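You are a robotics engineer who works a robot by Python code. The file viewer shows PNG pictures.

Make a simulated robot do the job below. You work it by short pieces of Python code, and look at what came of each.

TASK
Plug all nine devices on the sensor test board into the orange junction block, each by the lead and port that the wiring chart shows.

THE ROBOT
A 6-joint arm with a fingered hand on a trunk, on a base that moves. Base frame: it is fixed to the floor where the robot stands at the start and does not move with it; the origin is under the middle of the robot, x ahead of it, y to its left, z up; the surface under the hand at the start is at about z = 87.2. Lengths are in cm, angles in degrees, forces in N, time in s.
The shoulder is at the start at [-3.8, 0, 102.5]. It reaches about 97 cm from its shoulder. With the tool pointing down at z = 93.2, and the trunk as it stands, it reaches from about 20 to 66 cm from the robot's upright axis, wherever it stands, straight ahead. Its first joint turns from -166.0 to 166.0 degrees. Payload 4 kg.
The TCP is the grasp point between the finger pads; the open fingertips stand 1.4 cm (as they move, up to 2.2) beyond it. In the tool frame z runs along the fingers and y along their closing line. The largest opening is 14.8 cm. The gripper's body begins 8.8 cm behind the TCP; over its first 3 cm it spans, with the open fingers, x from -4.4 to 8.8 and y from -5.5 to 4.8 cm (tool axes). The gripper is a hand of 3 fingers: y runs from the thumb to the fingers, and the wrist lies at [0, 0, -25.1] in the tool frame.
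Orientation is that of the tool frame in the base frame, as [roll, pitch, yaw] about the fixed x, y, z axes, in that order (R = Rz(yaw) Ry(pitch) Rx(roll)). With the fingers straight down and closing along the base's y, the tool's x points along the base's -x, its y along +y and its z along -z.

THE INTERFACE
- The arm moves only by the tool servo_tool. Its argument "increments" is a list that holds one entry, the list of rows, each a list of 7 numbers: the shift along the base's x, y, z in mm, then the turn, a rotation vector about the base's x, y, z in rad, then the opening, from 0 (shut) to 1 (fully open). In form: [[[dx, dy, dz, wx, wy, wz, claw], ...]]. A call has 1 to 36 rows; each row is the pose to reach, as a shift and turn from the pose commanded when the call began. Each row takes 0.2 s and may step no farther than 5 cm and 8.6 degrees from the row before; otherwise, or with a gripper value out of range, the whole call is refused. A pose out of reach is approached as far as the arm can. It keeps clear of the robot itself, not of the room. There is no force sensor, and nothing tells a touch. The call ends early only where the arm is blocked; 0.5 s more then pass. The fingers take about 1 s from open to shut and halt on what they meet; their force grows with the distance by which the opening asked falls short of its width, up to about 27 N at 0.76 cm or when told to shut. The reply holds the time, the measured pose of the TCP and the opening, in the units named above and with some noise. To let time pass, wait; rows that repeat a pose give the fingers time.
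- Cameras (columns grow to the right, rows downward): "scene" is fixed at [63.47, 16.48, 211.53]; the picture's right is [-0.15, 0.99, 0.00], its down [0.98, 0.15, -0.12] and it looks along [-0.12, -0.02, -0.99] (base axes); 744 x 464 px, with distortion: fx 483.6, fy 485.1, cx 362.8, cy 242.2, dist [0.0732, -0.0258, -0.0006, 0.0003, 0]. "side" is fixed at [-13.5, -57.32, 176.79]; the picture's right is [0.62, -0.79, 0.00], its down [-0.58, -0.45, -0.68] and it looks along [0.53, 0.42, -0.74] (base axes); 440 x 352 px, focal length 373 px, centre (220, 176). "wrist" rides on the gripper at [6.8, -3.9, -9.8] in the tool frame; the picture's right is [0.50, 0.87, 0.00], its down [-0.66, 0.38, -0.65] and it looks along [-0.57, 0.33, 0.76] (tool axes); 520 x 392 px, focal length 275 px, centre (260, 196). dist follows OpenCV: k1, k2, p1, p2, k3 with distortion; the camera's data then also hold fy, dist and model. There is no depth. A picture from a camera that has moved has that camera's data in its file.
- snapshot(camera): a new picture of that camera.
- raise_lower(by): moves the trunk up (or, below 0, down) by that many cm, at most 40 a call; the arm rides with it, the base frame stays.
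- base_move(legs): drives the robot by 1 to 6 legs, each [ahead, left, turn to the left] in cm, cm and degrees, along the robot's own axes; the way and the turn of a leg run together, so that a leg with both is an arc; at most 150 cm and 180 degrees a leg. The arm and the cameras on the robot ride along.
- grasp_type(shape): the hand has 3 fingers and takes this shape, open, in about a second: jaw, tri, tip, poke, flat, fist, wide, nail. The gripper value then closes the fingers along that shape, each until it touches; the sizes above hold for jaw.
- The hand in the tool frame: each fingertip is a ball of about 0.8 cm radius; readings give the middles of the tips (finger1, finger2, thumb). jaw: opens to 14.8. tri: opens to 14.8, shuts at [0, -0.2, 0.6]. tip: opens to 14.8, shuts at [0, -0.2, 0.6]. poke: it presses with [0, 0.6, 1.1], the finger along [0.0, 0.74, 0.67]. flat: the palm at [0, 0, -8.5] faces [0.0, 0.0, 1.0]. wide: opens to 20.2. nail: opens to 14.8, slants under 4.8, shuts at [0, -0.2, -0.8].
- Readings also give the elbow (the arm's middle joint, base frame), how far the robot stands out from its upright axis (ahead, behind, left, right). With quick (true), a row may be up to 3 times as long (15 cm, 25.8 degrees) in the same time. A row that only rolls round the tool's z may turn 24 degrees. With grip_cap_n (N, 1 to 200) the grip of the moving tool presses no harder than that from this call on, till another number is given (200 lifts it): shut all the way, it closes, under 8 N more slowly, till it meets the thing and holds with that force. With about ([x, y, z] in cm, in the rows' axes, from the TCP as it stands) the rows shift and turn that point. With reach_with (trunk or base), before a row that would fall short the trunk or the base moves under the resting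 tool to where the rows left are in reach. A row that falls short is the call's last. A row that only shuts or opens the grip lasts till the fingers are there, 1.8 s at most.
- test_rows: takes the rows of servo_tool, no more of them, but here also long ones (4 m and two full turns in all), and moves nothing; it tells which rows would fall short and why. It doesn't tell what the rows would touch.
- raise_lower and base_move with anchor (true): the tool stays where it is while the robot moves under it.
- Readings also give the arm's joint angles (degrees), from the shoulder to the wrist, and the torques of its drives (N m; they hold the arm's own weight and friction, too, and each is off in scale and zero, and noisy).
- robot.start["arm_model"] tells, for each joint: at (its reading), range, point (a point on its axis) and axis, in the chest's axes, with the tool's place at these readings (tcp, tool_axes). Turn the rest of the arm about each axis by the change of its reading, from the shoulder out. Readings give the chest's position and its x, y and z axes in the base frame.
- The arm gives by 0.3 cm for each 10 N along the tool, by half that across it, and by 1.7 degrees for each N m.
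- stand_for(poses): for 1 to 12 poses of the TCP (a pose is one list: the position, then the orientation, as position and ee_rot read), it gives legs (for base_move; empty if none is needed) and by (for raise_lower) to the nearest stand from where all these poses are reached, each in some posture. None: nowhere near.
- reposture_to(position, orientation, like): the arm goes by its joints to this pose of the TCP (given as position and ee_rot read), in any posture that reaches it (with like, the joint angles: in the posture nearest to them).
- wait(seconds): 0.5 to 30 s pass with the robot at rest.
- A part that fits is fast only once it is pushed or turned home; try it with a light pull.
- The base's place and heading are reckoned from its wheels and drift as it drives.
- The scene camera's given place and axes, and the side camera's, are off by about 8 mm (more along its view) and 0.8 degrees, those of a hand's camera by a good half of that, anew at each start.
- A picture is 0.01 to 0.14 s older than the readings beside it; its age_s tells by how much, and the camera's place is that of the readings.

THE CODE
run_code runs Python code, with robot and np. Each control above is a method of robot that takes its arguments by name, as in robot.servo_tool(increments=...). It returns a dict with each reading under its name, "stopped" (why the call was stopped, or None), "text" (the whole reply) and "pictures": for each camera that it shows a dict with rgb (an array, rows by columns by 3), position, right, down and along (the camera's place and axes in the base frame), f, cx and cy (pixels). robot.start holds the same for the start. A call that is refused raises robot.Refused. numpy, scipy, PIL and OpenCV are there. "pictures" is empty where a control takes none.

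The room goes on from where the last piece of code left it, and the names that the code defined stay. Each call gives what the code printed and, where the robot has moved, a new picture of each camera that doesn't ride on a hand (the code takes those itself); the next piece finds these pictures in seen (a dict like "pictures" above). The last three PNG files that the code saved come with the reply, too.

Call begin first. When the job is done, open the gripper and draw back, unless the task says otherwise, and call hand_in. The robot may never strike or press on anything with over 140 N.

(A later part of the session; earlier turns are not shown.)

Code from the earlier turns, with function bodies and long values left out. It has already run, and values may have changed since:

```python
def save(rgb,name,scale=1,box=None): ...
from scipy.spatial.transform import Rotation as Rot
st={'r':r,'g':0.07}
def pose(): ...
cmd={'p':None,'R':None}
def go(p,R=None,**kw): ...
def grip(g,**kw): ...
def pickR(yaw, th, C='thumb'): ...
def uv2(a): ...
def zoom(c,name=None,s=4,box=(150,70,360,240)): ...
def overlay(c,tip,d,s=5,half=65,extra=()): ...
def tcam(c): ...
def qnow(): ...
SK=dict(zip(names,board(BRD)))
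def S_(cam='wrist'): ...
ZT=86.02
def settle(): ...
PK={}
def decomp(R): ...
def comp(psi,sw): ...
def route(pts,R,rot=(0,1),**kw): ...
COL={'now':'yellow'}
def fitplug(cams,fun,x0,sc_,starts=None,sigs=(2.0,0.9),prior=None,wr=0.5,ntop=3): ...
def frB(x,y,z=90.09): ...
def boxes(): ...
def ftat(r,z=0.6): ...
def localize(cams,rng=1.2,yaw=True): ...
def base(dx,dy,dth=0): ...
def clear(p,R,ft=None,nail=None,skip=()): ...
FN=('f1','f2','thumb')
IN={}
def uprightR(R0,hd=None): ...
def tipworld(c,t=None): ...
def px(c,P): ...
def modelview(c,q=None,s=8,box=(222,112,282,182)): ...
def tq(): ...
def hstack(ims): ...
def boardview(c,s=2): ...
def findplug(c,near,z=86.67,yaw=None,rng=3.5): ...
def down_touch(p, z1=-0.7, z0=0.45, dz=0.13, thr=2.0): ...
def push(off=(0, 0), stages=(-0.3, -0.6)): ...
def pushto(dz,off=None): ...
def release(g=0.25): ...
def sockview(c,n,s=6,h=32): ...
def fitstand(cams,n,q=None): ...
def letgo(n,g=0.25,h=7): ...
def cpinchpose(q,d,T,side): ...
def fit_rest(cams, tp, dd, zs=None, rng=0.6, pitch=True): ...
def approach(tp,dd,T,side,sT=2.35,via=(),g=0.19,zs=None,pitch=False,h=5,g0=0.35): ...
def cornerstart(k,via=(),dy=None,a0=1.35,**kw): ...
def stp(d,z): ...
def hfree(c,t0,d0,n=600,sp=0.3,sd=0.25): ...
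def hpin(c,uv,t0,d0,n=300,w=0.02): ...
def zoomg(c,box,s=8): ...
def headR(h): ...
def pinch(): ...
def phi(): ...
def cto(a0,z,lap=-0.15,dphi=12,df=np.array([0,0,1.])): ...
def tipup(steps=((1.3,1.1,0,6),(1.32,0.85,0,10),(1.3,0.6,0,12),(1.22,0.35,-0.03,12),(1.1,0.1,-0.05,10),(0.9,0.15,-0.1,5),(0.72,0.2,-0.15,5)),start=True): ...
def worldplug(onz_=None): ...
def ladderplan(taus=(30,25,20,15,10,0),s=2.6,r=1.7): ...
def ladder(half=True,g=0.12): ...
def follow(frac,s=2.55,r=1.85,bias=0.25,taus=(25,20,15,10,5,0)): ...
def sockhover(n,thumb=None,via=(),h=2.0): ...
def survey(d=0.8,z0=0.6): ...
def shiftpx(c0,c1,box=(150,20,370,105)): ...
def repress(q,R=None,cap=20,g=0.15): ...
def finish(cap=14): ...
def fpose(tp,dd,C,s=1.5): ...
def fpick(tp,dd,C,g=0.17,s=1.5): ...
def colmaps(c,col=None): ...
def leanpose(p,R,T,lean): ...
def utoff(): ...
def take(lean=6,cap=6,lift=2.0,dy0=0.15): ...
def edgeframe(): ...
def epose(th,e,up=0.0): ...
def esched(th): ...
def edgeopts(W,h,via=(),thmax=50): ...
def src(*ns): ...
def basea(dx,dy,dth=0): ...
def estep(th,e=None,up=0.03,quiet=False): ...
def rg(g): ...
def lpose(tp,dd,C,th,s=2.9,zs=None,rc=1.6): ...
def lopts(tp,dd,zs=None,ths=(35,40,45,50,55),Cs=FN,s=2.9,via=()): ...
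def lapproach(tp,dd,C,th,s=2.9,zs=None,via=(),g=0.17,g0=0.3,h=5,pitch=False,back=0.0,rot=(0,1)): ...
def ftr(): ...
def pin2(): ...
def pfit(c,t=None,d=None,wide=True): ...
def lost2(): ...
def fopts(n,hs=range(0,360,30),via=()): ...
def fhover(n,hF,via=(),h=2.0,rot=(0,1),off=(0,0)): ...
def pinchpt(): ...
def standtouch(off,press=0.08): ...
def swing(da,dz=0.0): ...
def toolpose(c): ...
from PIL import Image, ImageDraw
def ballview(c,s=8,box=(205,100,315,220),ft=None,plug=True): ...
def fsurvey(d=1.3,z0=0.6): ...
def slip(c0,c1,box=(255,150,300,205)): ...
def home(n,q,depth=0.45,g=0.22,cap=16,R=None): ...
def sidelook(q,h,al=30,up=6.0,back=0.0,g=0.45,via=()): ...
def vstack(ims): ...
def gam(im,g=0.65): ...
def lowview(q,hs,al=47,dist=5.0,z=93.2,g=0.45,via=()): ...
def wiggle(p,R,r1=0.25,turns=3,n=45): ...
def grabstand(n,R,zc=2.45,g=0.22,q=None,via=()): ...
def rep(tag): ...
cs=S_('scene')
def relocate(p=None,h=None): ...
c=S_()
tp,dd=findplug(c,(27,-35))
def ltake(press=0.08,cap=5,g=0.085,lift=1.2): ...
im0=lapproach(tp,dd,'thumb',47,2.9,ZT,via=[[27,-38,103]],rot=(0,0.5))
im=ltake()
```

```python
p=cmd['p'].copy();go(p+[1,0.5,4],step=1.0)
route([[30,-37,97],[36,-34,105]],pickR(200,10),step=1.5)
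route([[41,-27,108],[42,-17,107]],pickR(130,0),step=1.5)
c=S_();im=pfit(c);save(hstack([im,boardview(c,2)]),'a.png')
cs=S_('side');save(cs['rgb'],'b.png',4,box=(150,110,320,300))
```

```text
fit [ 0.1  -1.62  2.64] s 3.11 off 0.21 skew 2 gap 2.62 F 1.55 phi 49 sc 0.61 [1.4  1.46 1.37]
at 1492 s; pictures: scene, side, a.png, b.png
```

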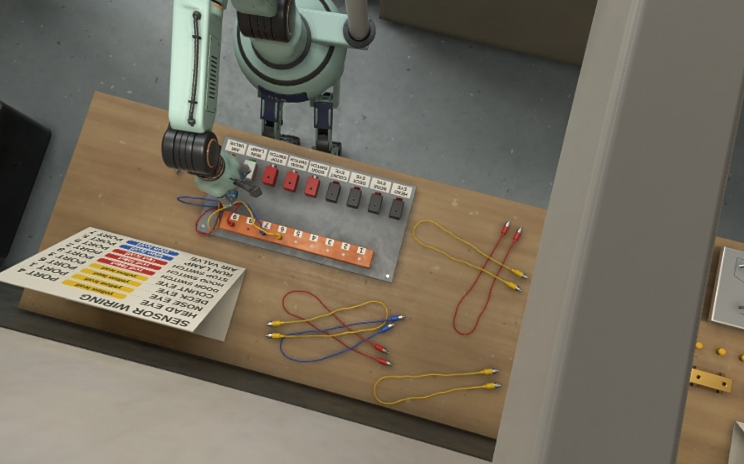

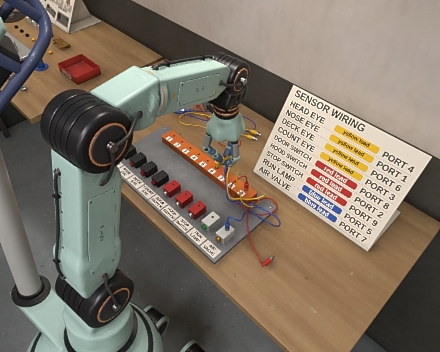

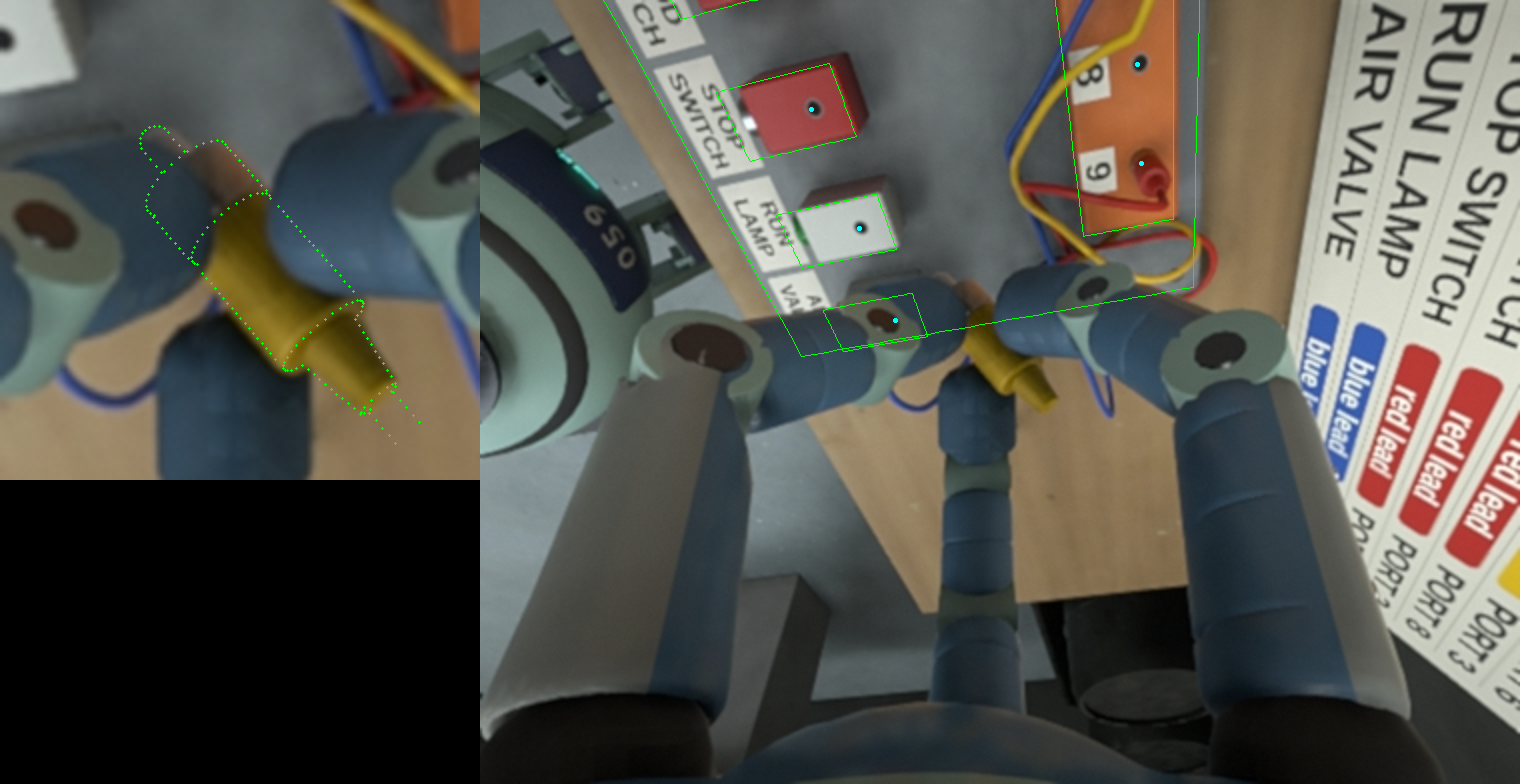

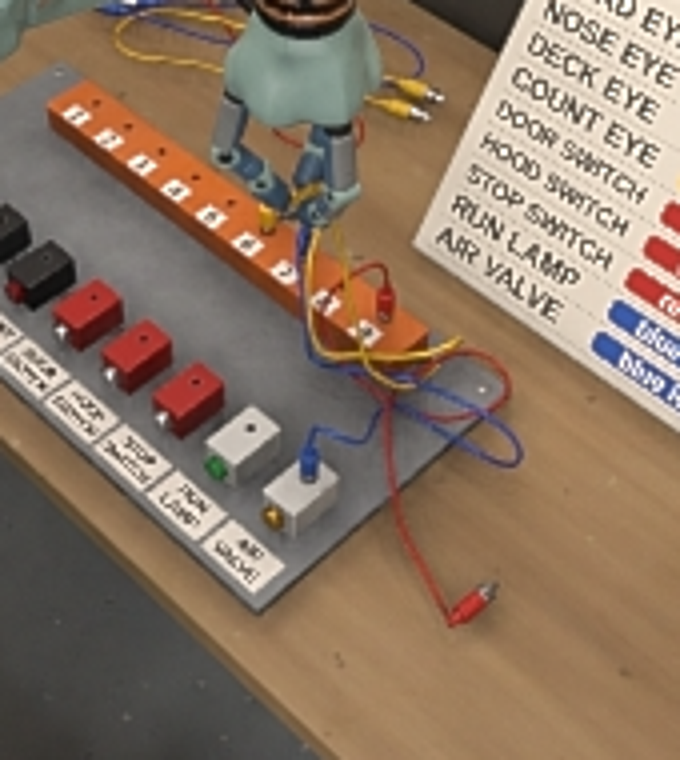

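```python
route([[41.5,-8,103],[40,1,100]],pickR(105,0),step=1.2)
c=S_();im=pfit(c);save(hstack([im,boardview(c,2)]),'a.png')
cs=S_('side');save(cs['rgb'],'b.png',4,box=(130,110,320,300))
cs=S_('scene');save(cs['rgb'],'c.png',4,box=(150,120,370,270))
```

```text
fit [ 0.07 -1.56  2.83] s 3.18 off 0.41 skew 3 gap 2.62 F 1.75 phi 49 sc 0.69 [1.4  1.46 1.37]
at 1501 s; pictures: scene, side, a.png, b.png, c.png
```

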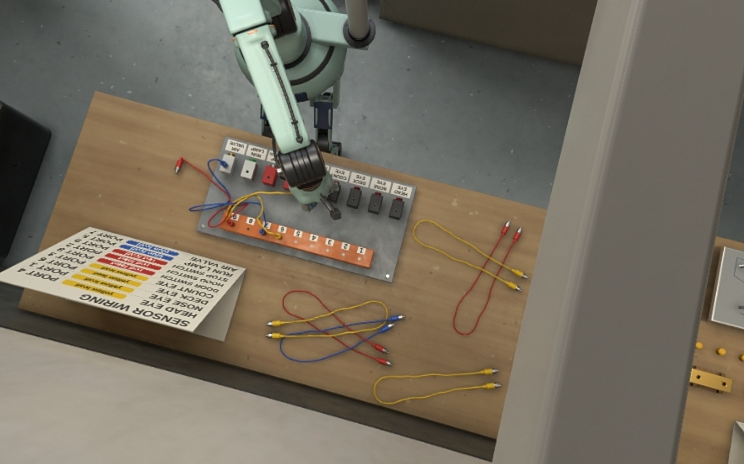

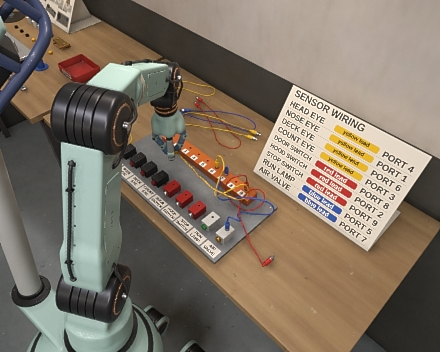

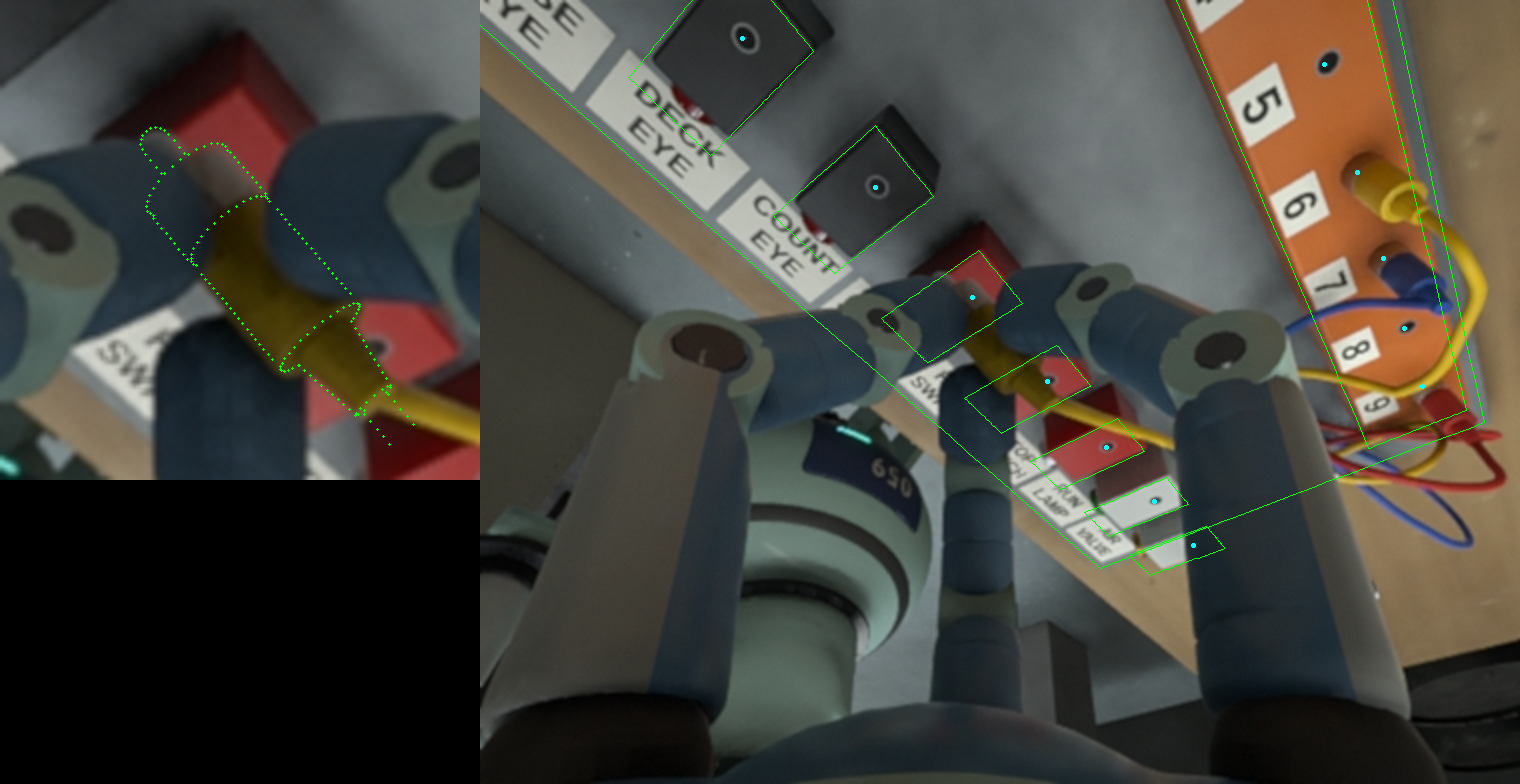

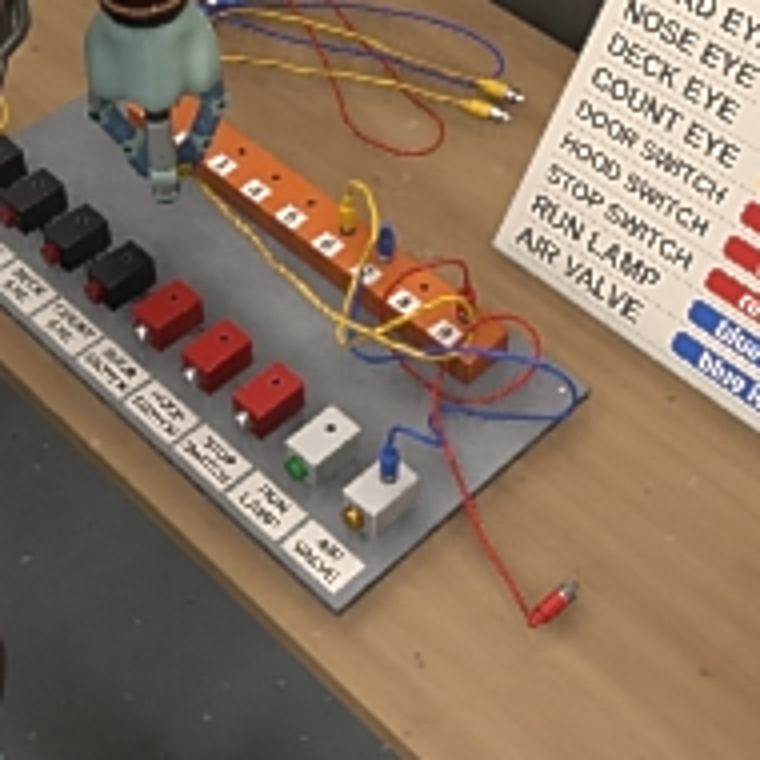

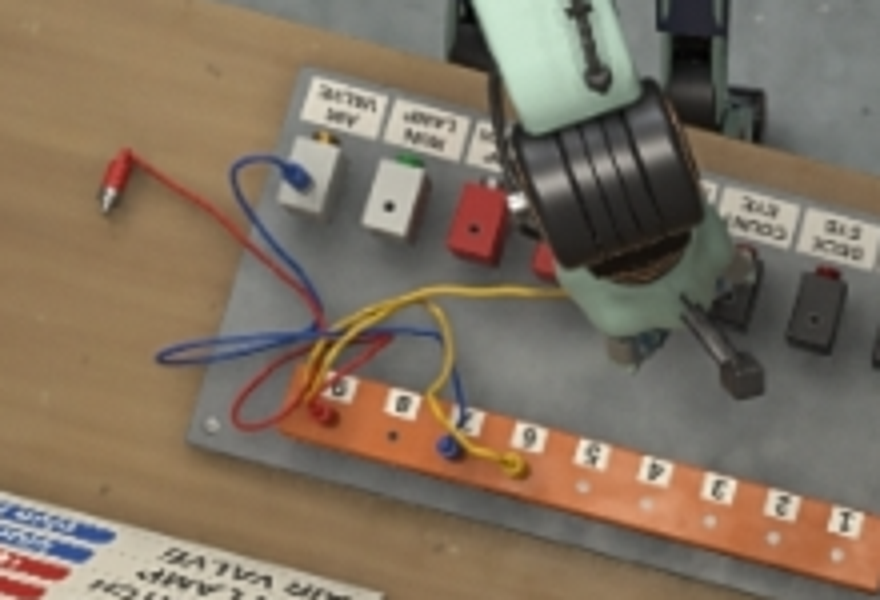

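```python
fopts('DECK',(40,60,80,100,120))
im=fhover('DECK',70);save(im,'a.png')
cs=S_('scene');save(cs['rgb'],'c.png',4,box=(150,120,370,270))
```

```text
40 cam hdg -32 (0.46, 'DECK', 14) no route
60 cam hdg -12 (0.32, 'NOSE', 16) no route
80 cam hdg 8 (0.2, 'NOSE', 16) (-25, array([-48.,  41.,  66., -29., 111., 151.]))
100 cam hdg 28 (0.24, 'NOSE', 16) (-5, array([-54.,  35.,  79., -39., 101., 142.]))
120 cam hdg 48 (0.38, 'NOSE', 17) (15, array([-58.,  28.,  93., -48.,  89., 136.]))
Traceback (most recent call last):
  File "code253", line 2, in <module>
    im=fhover('DECK',70);save(im,'a.png')
  File "code229", line 7, in fhover
    route(list(via)+[p+[0,0,h+1.5]],R,step=2.0,rot=rot);go(p+[0,0,h],R,hold=2,step=1);settle();c=S_()
    ~~~~~^^^^^^^^^^^^^^^^^^^^^^^^^^^^^^^^^^^^^^^^^^^^^^
  File "code34", line 27, in route
    if way is None: raise RuntimeError('no route '+str(Q))
                    ^^^^^^^^^^^^^^^^^^^^^^^^^^^^^^^^^^^^^^
RuntimeError: no route ['limit [-45.41  44.29  60.29 -23.69 114.83 156.31]', 'limit [-45.41  44.29  60.29 -23.69 114.82 156.31]', 'limit [-45.41  44.29  60.29 -23.69 114.83 156.31]', 'limit [ -44.46   39.9    65.46  -22.46  109.47 -173.54]', 'limit [ -43.88   35.53   70.37  -20.47  102.81 -173.27]', 'limit [ -43.15   31.21   75.33  -18.57   96.01 -173.4 ]']
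at 1501 s; pictures: none, as the robot has not moved
```

```python
im=fhover('DECK',115);save(im,'a.png')
cs=S_('scene');save(cs['rgb'],'c.png',4,box=(150,120,370,270))
```

```text
fit [ 0.23 -1.66  2.51] s 3.06 off 0.17 skew 3 gap 2.62 F 1.48 phi 50 sc 0.70 [1.4  1.46 1.37]
board shift [ 0.12 -0.08] yaw 0.00 n 2 res med 0.03 max 0.03
socket [ 0.   -0.03  0.  ] 1.48
(0.2, 'NOSE', 17)
at 1508 s; pictures: scene, side, a.png, c.png
```

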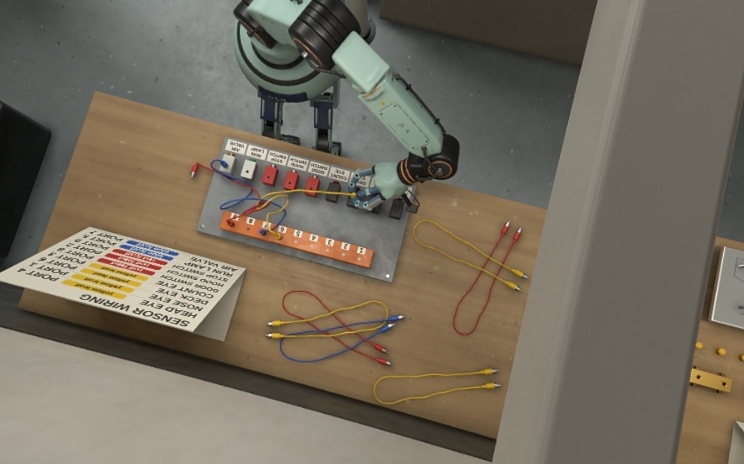

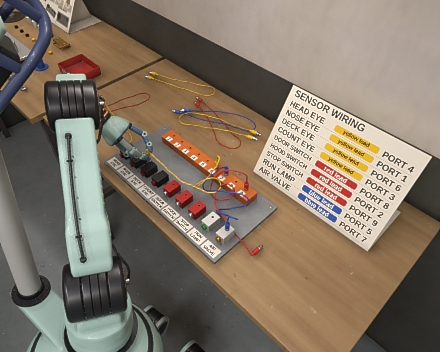

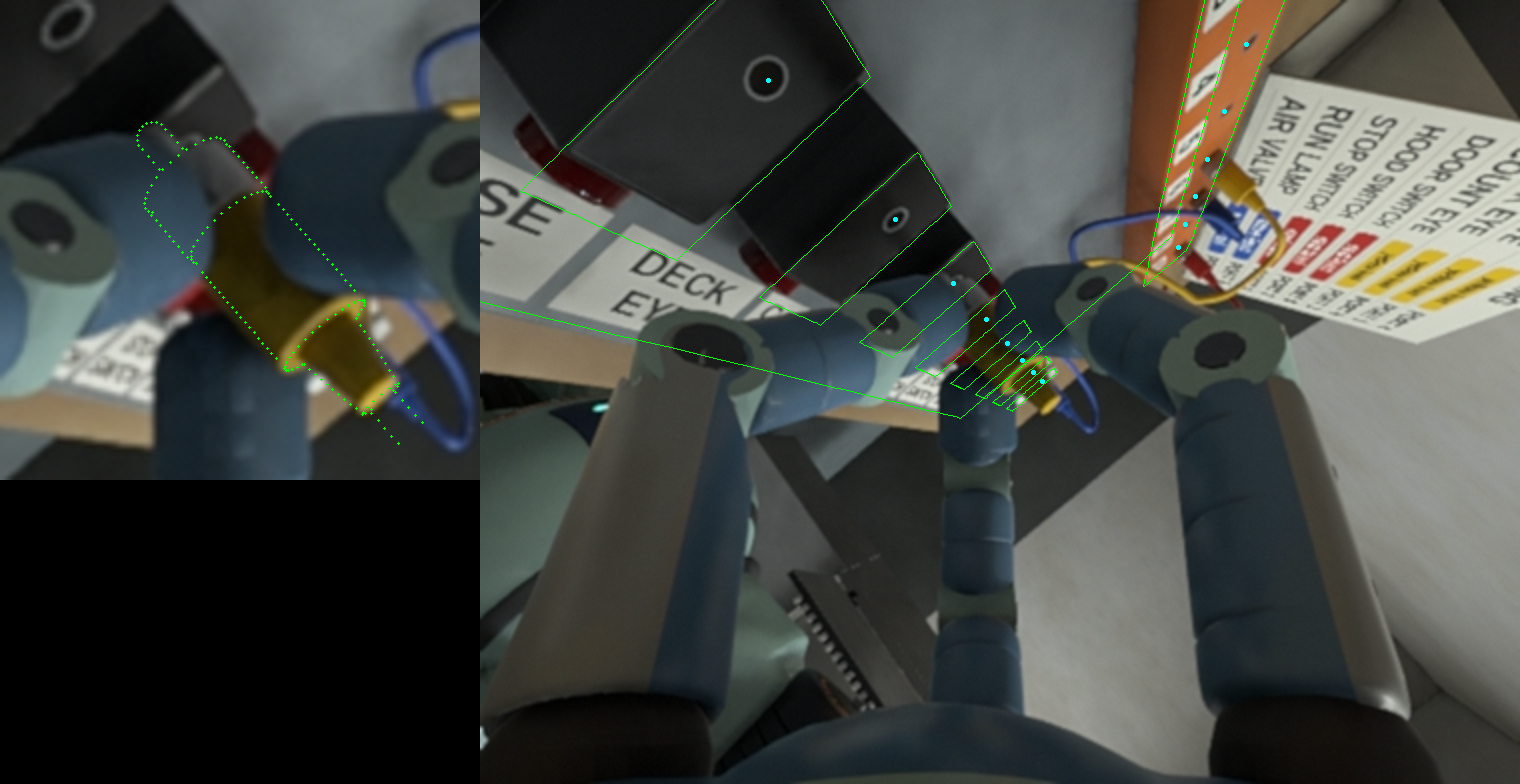

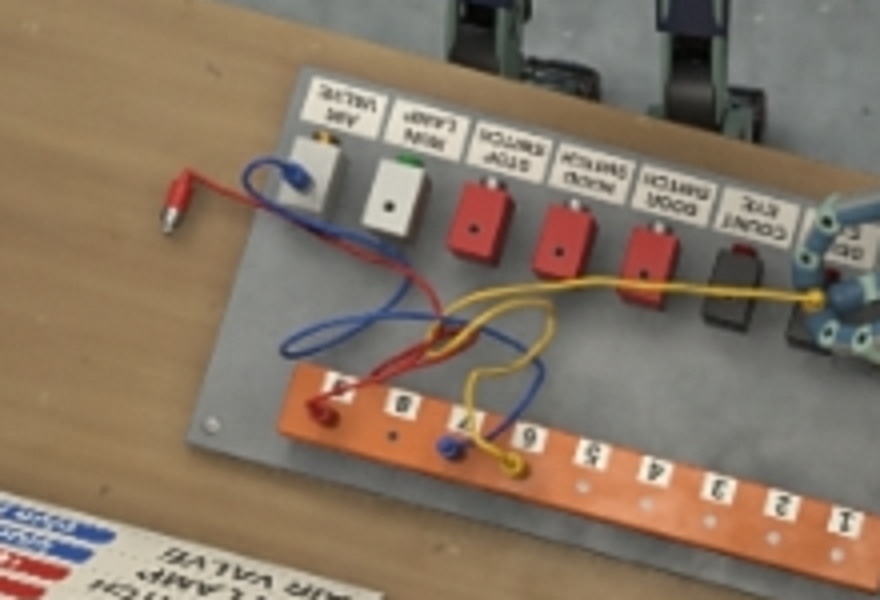

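```python
def pfit(c,t=None,d=None,wide=True,we=2.0,quiet=False):
    t=PK['htp'] if t is None else t;d=PK['hd'] if d is None else d;iF=FN.index(PK['C']);use=[i for i in range(3) if i!=iF]
    k=tcam(c);ft=np.array(st['r']['fingertips'])[use];d=np.array(d,float);d/=np.linalg.norm(d);e1=np.cross(d,ft[0]-ft[1]);e1/=np.linalg.norm(e1);e2=np.cross(d,e1)
    def fun(x):
        dd=d+e1*x[3]/3+e2*x[4]/3;dd/=np.linalg.norm(dd);return x[:3]+2.4*dd,dd
    def prior(x):
        tp,dd=fun(x);v=ft-tp;s=-(v@dd);rr=np.linalg.norm(v+s[:,None]*dd,axis=1)
        return we*(rr[0]-rr[1])**2+0.1*(rr.mean()-1.33)**2+0.15*(s[0]-s[1])**2
    rg_=np.random.default_rng(0);starts=[np.zeros(5)]+([np.r_[rg_.normal(0,0.13,3)+d*rg_.normal(0,0.3),rg_.normal(0,0.3,2)] for i in range(300)] if wide else [])
    x,s=fitplug([k],fun,np.r_[t-2.4*d,0,0],[0.12]*5,starts,sigs=(1.6,1.0,0.8),prior=prior)
    tp,dd=fun(x);PK.update(htp=tp,hd=dd,hs=s+prior(x))
    if not quiet: print('fit',tp,pin2(),'sc %.2f'%PK['hs'],ftr())
    return overlay(k,tp,dd,s=4,half=60)
for i in range(3): pfit(S_())
IN['R']=uprightR(cmd['R'])
im=fsurvey(d=1.1);save(im,'a.png')
```

```text
fit [ 0.18 -1.63  2.59] s 3.08 off 0.27 skew 3 gap 2.62 F 1.56 phi 50 sc 0.70 [1.4  1.46 1.37]
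fit [-0.01 -1.45  2.88] s 3.16 off 0.26 skew -1 gap 2.62 F 1.71 phi 44 sc 0.70 [1.4  1.46 1.37]
fit [ 0.06 -1.57  2.79] s 3.18 off 0.25 skew 1 gap 2.62 F 1.64 phi 47 sc 0.70 [1.4  1.46 1.37]
touch 0.47:0.4 0.34:0.0 0.21:0.2 0.08:0.1 -0.05:1.3 -0.18:1.7 pose z -0.15
fit [ 0.08 -1.26  2.81] s 3.02 off 0.33 skew -0 gap 2.64 F 1.79 phi 44 sc 0.74 [1.44 1.46 1.37]
zc -0.08 tip-q [-0.12 -1.39] expected [-0.18 -1.08] ring 1.40 [-0.07 -0.01] tip z by fit 0.07
at 1526 s; pictures: scene, side, a.png
```

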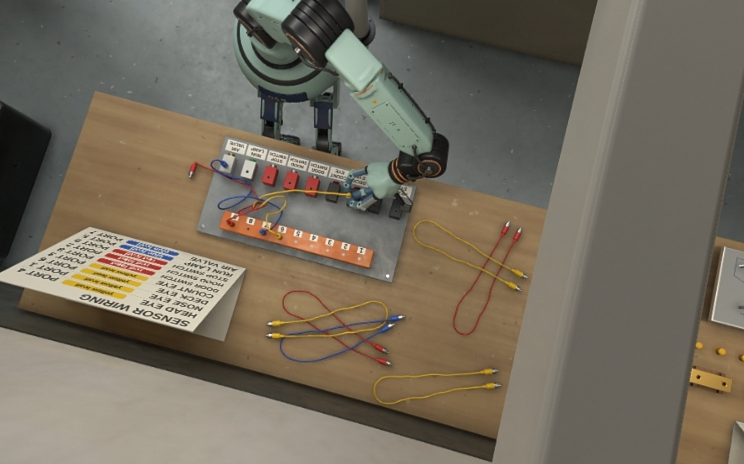

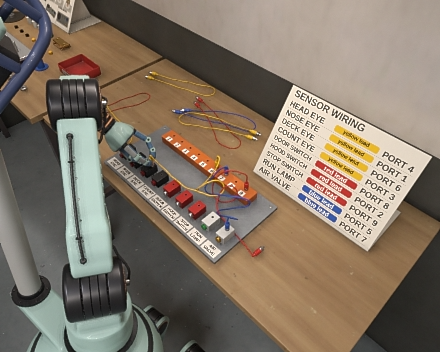

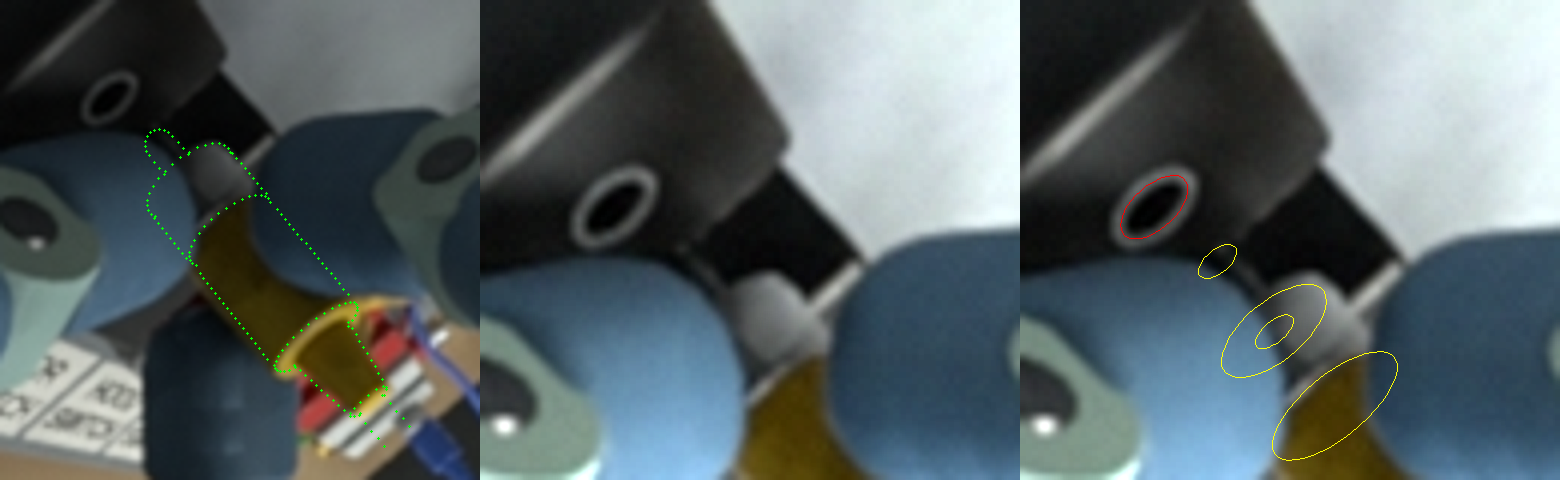

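```python
cA=IN['c']
d,ld=push(stages=(-0.1,-0.25));c=S_();im=pfit(c);print(slip(cA,c),'tip',tipworld(c)-IN['qs'])
save(hstack([im,modelview(c,IN['qs'],s=6,box=(200,95,290,175))]),'a.png')
```

```text
dz -0.10 depth 0.17 load 2.1 by load 0.04 [ 0.06 -0.08]
dz -0.25 depth 0.30 load 2.2 by load 0.18 [-0.02  0.02]
fit [ 0.01 -1.12  2.92] s 2.99 off 0.38 skew 0 gap 2.55 F 1.88 phi 41 sc 0.76 [1.33 1.46 1.37]
[0.2 0.4] tip [ 0.13  0.02 -0.23]
at 1531 s; pictures: scene, side, a.png
```

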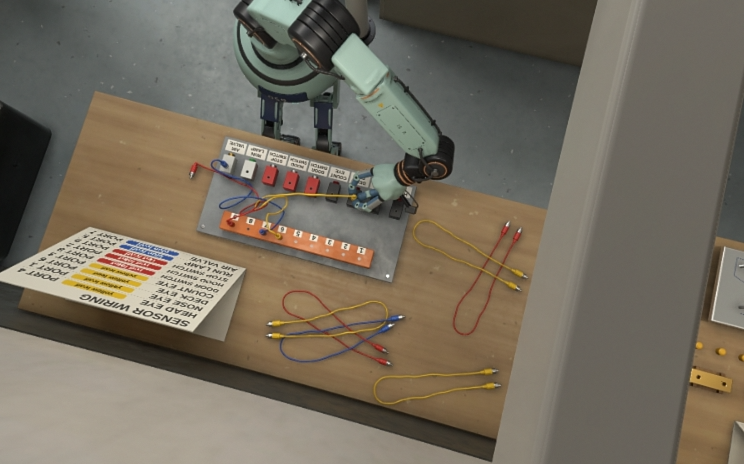

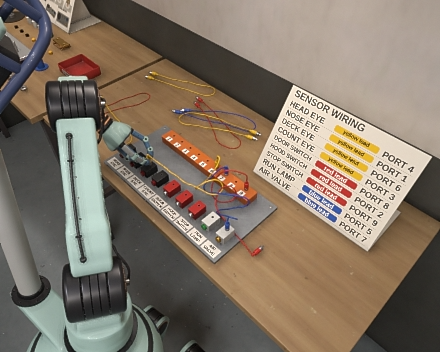

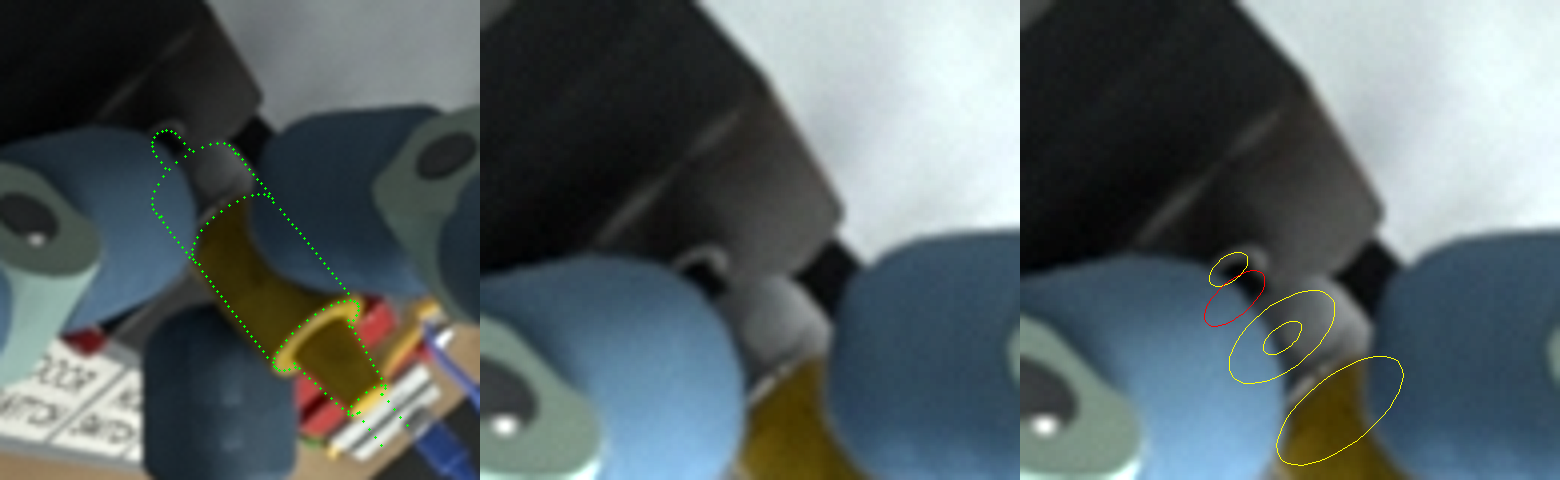

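```python
def straighten(frac=1.0):
    R0=cmd['R'];R=uprightR(R0);R=Rot.from_rotvec(frac*Rot.from_matrix(R@R0.T).as_rotvec()).as_matrix()@R0;t=PK['htp']-0.2*PK['hd'];p=cmd['p']+R0@t-R@t
    print('straighten %.1f deg'%np.degrees(Rot.from_matrix(R@R0.T).magnitude()));IN['p0']=IN['p0']+p-cmd['p'];IN['R']=R;go(p,R,astep=2,step=0.15,hold=1)
straighten(0.8);ims=[]
for cap in (8,13):
    grip(0,grip_cap_n=cap);c=S_();ims.append(pfit(c));print(np.array(tq())-IN['t0'])
    if PK['hs']<0.45: raise RuntimeError('lost?')
cA=c
for dz in (-0.45,-0.65,-0.85):
    d,ld=pushto(dz);c=S_();im=pfit(c);sl=slip(cA,c);print(sl,clear(pose()[0],cmd['R']),'tip',tipworld(c)-IN['qs'])
    if np.linalg.norm(sl)>4 or ld>13: break
save(hstack(ims+[im]),'a.png')
```

```text
straighten 4.3 deg
fit [-0.03 -1.16  2.91] s 2.94 off 0.37 skew 1 gap 2.42 F 1.58 phi 39 sc 0.73 [1.27 1.3  1.02]
[ 2.43 -0.01]
fit [-0.04 -1.12  2.92] s 2.98 off 0.45 skew -3 gap 2.31 F 1.46 phi 38 sc 0.72 [1.2  1.22 0.84]
[ 1.83 -0.02]
dz -0.45 depth 0.39 load 3.8 by load 0.34 [ 0.03 -0.05]
fit [-0.05 -1.06  2.93] s 2.96 off 0.47 skew -3 gap 2.31 F 1.42 phi 37 sc 0.71 [1.2  1.22 0.74]
[0.6 0.4] (1.26, 'DECK', 14) tip [ 0.09  0.04 -0.35]
dz -0.65 depth 0.51 load 5.5 by load 0.49 [ 0.02 -0.04]
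fit [ 0.04 -1.11  2.87] s 2.94 off 0.41 skew -1 gap 2.37 F 1.44 phi 39 sc 0.69 [1.21 1.32 0.74]
[1.4 1. ] (1.14, 'DECK', 14) tip [-0.04  0.12 -0.29]
dz -0.85 depth 0.72 load 7.2 by load 0.64 [0.05 0.07]
fit [ 0.02 -0.91  2.91] s 2.88 off 0.45 skew -2 gap 2.25 F 1.50 phi 36 sc 0.70 [1.21 1.2  0.74]
[1.8 1.2] (0.93, 'DECK', 14) tip [ 0.17 -0.14 -0.2 ]
at 1539 s; pictures: scene, side, a.png
```

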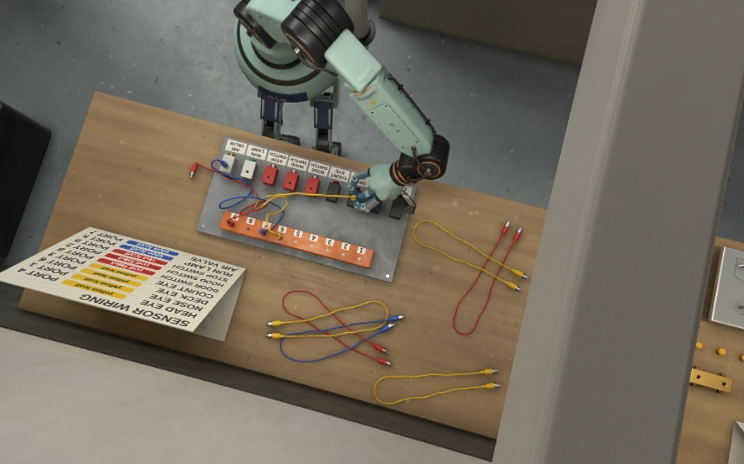

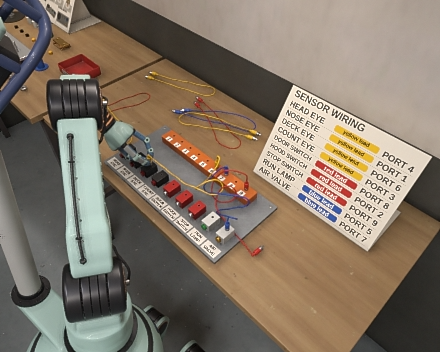

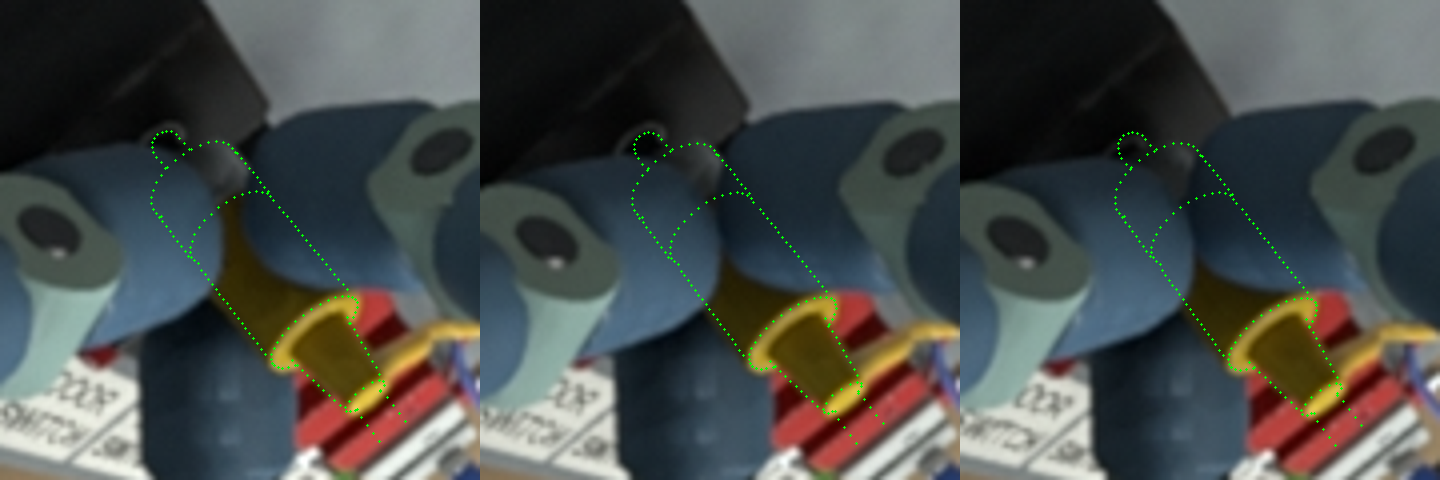

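```python
ims=[]
for dz in (-1.05,-1.25,-1.45):
    d,ld=pushto(dz);c=S_();ims.append(pfit(c));sl=slip(cA,c);print(sl,clear(pose()[0],cmd['R']),'tip',tipworld(c)-IN['qs'])
    if np.linalg.norm(sl)>5 or ld>12.5: break
save(hstack(ims),'a.png')
```

```text
dz -1.05 depth 0.70 load 9.2 by load 0.77 [-0.    0.13]
fit [-0.18 -0.97  2.77] s 2.87 off 0.28 skew -2 gap 2.36 F 1.45 phi 39 sc 0.66 [1.23 1.41 0.74]
[2.8 2.6] (0.95, 'DECK', 14) tip [-0.08  0.04 -0.4 ]
dz -1.25 depth 1.06 load 8.2 by load 1.00 [0.05 0.09]
fit [ 0.05 -0.63  2.79] s 2.62 off 0.81 skew 2 gap 2.11 F 1.54 phi 39 sc 0.67 [1.15 1.11 0.38]
[4.4 4.2] (0.91, 'DECK', 14) tip [ 0.13 -0.15 -0.57]
at 1541 s; pictures: scene, side, a.png
```

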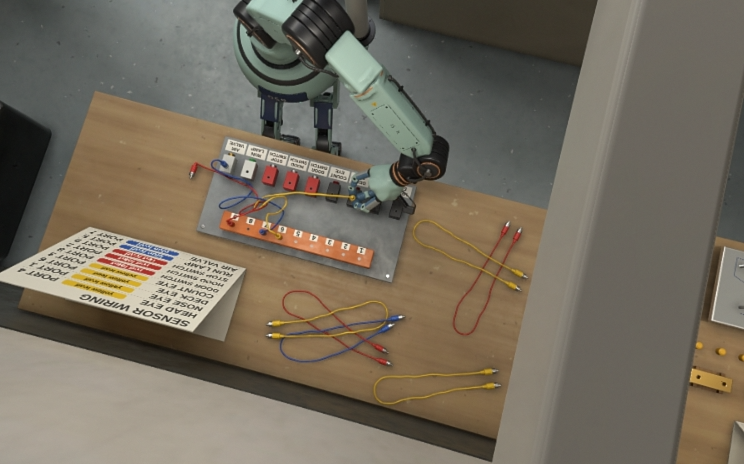

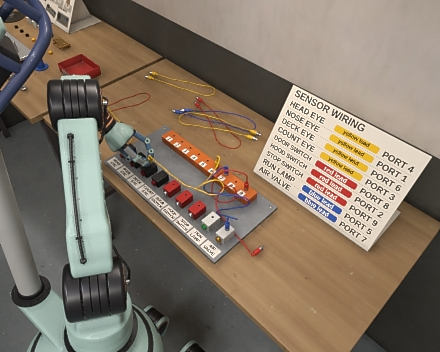

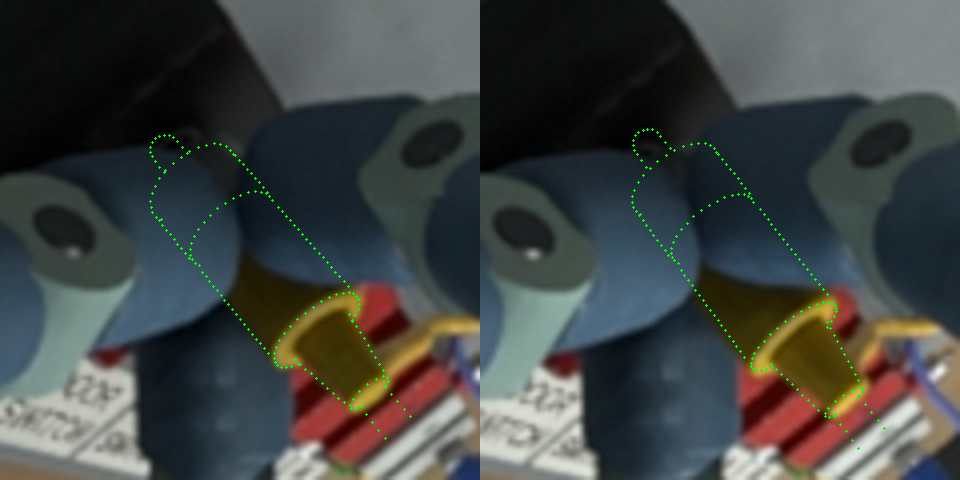

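```python
def seat2(n,q,depth=0.55,R=None,g=0.21,cap=20,check=True):
    # the plug stands in its socket: grip it from straight above, press it home with a wiggle, pull lightly
    R=comp(decomp(cmd['R'])[0],np.zeros(3)) if R is None else R
    p=np.array([q[0],q[1],90.09+2.3+0.88-depth])-R@[0,-0.05,0]
    print(clear(p,R,ftat(rg(g)),skip=('plug '+n,)),clear(p-[0,0,0.5],R,ftat(1.3),skip=('plug '+n,)))
    go(p,R,g=g,step=0.3,astep=4,hold=1);settle();c=S_();t,d=fitstand([c],n,q)
    grip(0,grip_cap_n=4);r0=ftr()
    if r0.max()<1.05: raise RuntimeError('nothing gripped')
    ft=np.array(st['r']['fingertips']);off=R@np.r_[ft.mean(0)[:2],0];print('radii',r0,'centre off',off[:2])
    grip(0,grip_cap_n=cap);settle();z0=pose()[0][2];t0=np.array(tq());c0=S_()
    def rep(tag):
        t=np.array(tq())-t0;ld=t[0]+2*t[1];print(tag,'dz %.2f'%(pose()[0][2]-z0),'load %.0f'%ld,end=' | ');return pose()[0][2]-z0,ld
    dz=0.55
    for k in range(3):
        go(p-[0,0,dz],R,step=0.2,hold=2);a,ld=rep('press');wiggle(p-[0,0,dz],R,r1=0.25 if k<2 else 0.15,turns=2.5,n=30);b,ld=rep('wig')
        dz=-b+0.62
    go(p-[0,0,dz+0.1],R,step=0.2,hold=2);b,ld=rep('last');c1=S_()
    go(p+[0,0,b+0.12],R,step=0.2,hold=2);b0,ld=rep('free');go(p+[0,0,b+0.4],R,step=0.2,hold=2);rep('pull');go(p-[0,0,dz-0.1],R,step=0.2,hold=2);rep('again');go(p+[0,0,b+0.1],R,step=0.2,hold=1);print()
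    letgo(n,h=5);c2=S_()
    return hstack([gam(zoom(k,s=4,box=(205,95,295,215))) for k in (c,c0,c1)]+[zoom(c2,s=1,box=(0,0,520,392))])
def openoff(g=0.21):
    go(cmd['p']+[0,0,0.25],step=0.2);grip(g);go(cmd['p']+[0,0,0.3],step=0.3,hold=1);c=S_();t,d=fitstand([c],IN['n'],IN['qs']);return overlay(c,t,d,s=4,half=60)
i0=openoff();save(i0,'a.png')
im=seat2('DECK',IN['qs']);save(im,'b.png')
```

```text
DECK stand fit [ 0.13 -0.12  0.29 -0.1  -0.39] 0.83
(1.27, 'DECK', 14) (0.73, 'DECK', 0)
DECK stand fit [ 0.26  0.38 -0.18 -0.29 -0.01] 0.76
radii [1.56 1.21 1.32] centre off [0.08 0.03]
press dz -0.03 load 15 | wig dz -0.12 load 12 | press dz -0.28 load 14 | wig dz -0.32 load 11 | press dz -0.34 load 14 | wig dz -0.44 load 13 | last dz -0.48 load 19 | free dz -0.38 load -2 | pull dz -0.34 load -7 | again dz -0.45 load 16 |
at 1586 s; pictures: scene, side, a.png, b.png
```

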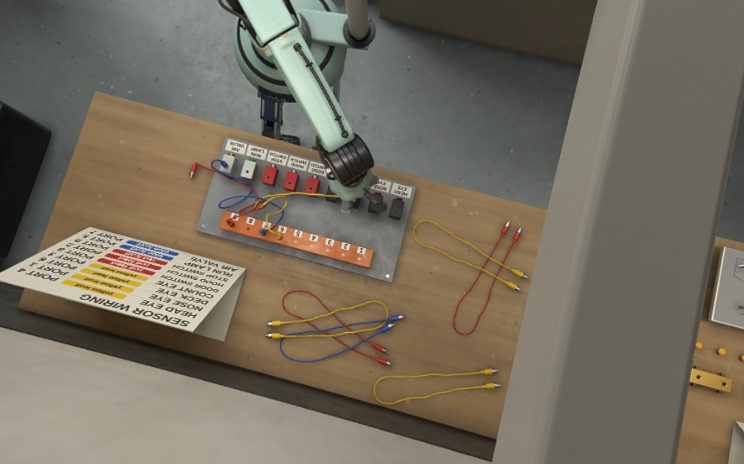

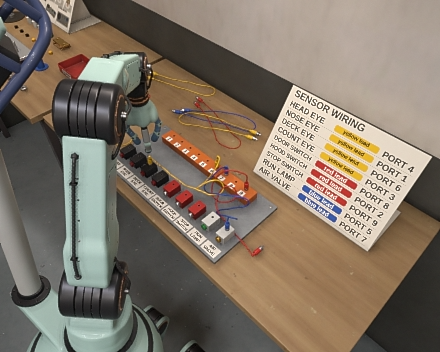

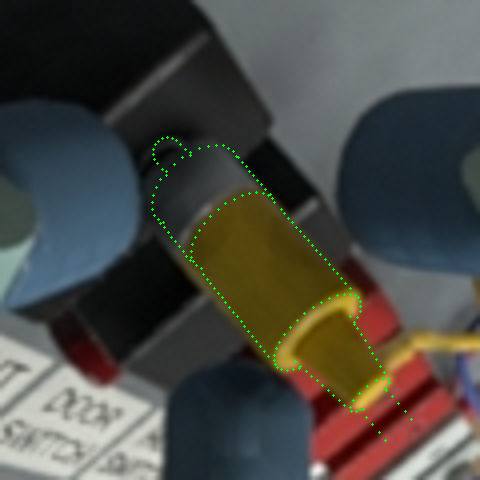

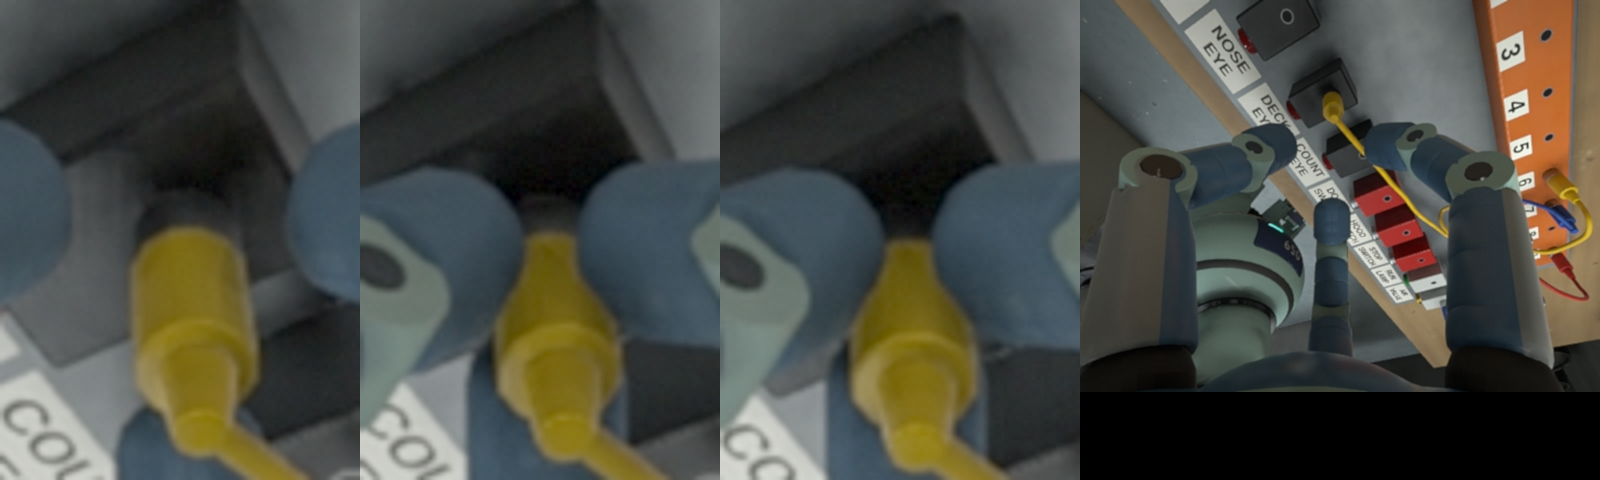

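```python
def lowcheck(n,hs,z=94.0,dist=4.0,al=47,g=0.4,others=()):
    c=lowview(SK[n],hs,z=z,dist=dist,al=al,g=g)
    if c is None: raise RuntimeError('no view')
    IN['lc']=c;return hstack([gam(sockview(c,k,s=8),0.55) for k in (n,)+tuple(others)])
im=lowcheck('DECK',(115,130,100,145));save(im,'a.png')
```

```text
115 (1.32, 'NOSE', 0) True
at 1591 s; pictures: scene, side, a.png
```

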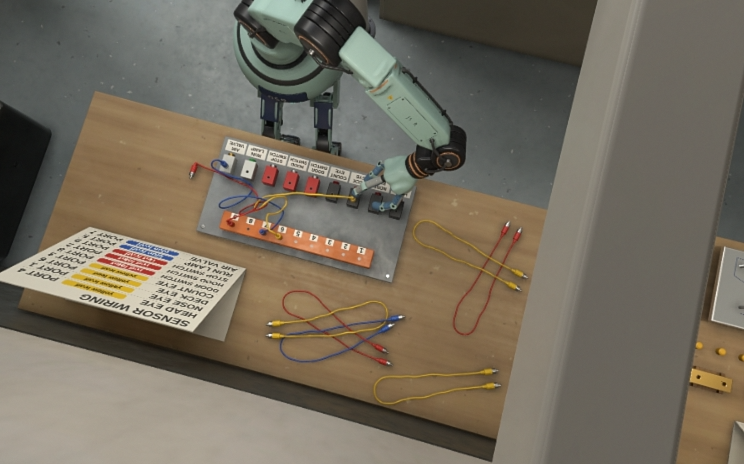

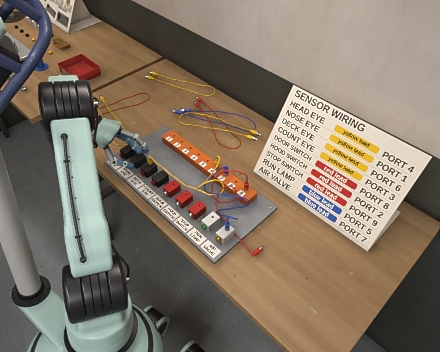

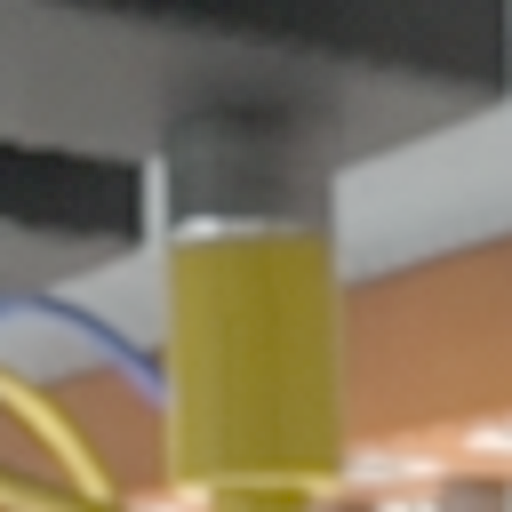

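```python
def avgsnap(n=5):
    cs=[S_() for i in range(n)];c=dict(cs[0]);c['rgb']=np.mean([k['rgb'] for k in cs],0).astype(np.uint8)
    for k in ('position','right','down','along'): c[k]=np.mean([np.array(q[k]) for q in cs],0)
    return c
def seatview(c,n,s=10,h=30):
    u=px(c,SK[n]+[0,0,0.9]);box=(int(u[0])-h,int(u[1])-h,int(u[0])+h,int(u[1])+h)
    a=np.asarray(Image.fromarray(c['rgb']).crop(box).resize((2*h*s,2*h*s),Image.BICUBIC)).astype(float);lo,hi=np.percentile(a,1),np.percentile(a,90)
    a=Image.fromarray((255*np.clip((a-lo*0.8)/(hi-lo*0.8),0,1)**0.7).astype(np.uint8));b=a.copy();d=ImageDraw.Draw(b)
    def dots(P,col):
        for q in P:
            v=px(c,q);x,y=(v[0]+.5-box[0])*s,(v[1]+.5-box[1])*s;d.ellipse([x-1,y-1,x+1,y+1],fill=col)
    for z in (0,0.91,2.73): dots([SK[n]+[0,0,z]+0.65*uv2(t) for t in range(0,360,10)],(255,0,0))
    B=[x for x in boxes() if x[0]==(n if n[0]!='p' else 'block')][0];lo_,hi_=B[1],B[2]
    cs=[frB(lo_[0],lo_[1]),frB(hi_[0],lo_[1]),frB(hi_[0],hi_[1]),frB(lo_[0],hi_[1])]
    for i in range(4): dots([cs[i]+(cs[i-1]-cs[i])*t for t in np.linspace(0,1,int(8*np.linalg.norm(cs[i-1]-cs[i])))],(0,255,0))
    return hstack([a,b])
c=avgsnap();save(seatview(c,'DECK'),'a.png')
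```

```text
at 1591 s; pictures: a.png
```

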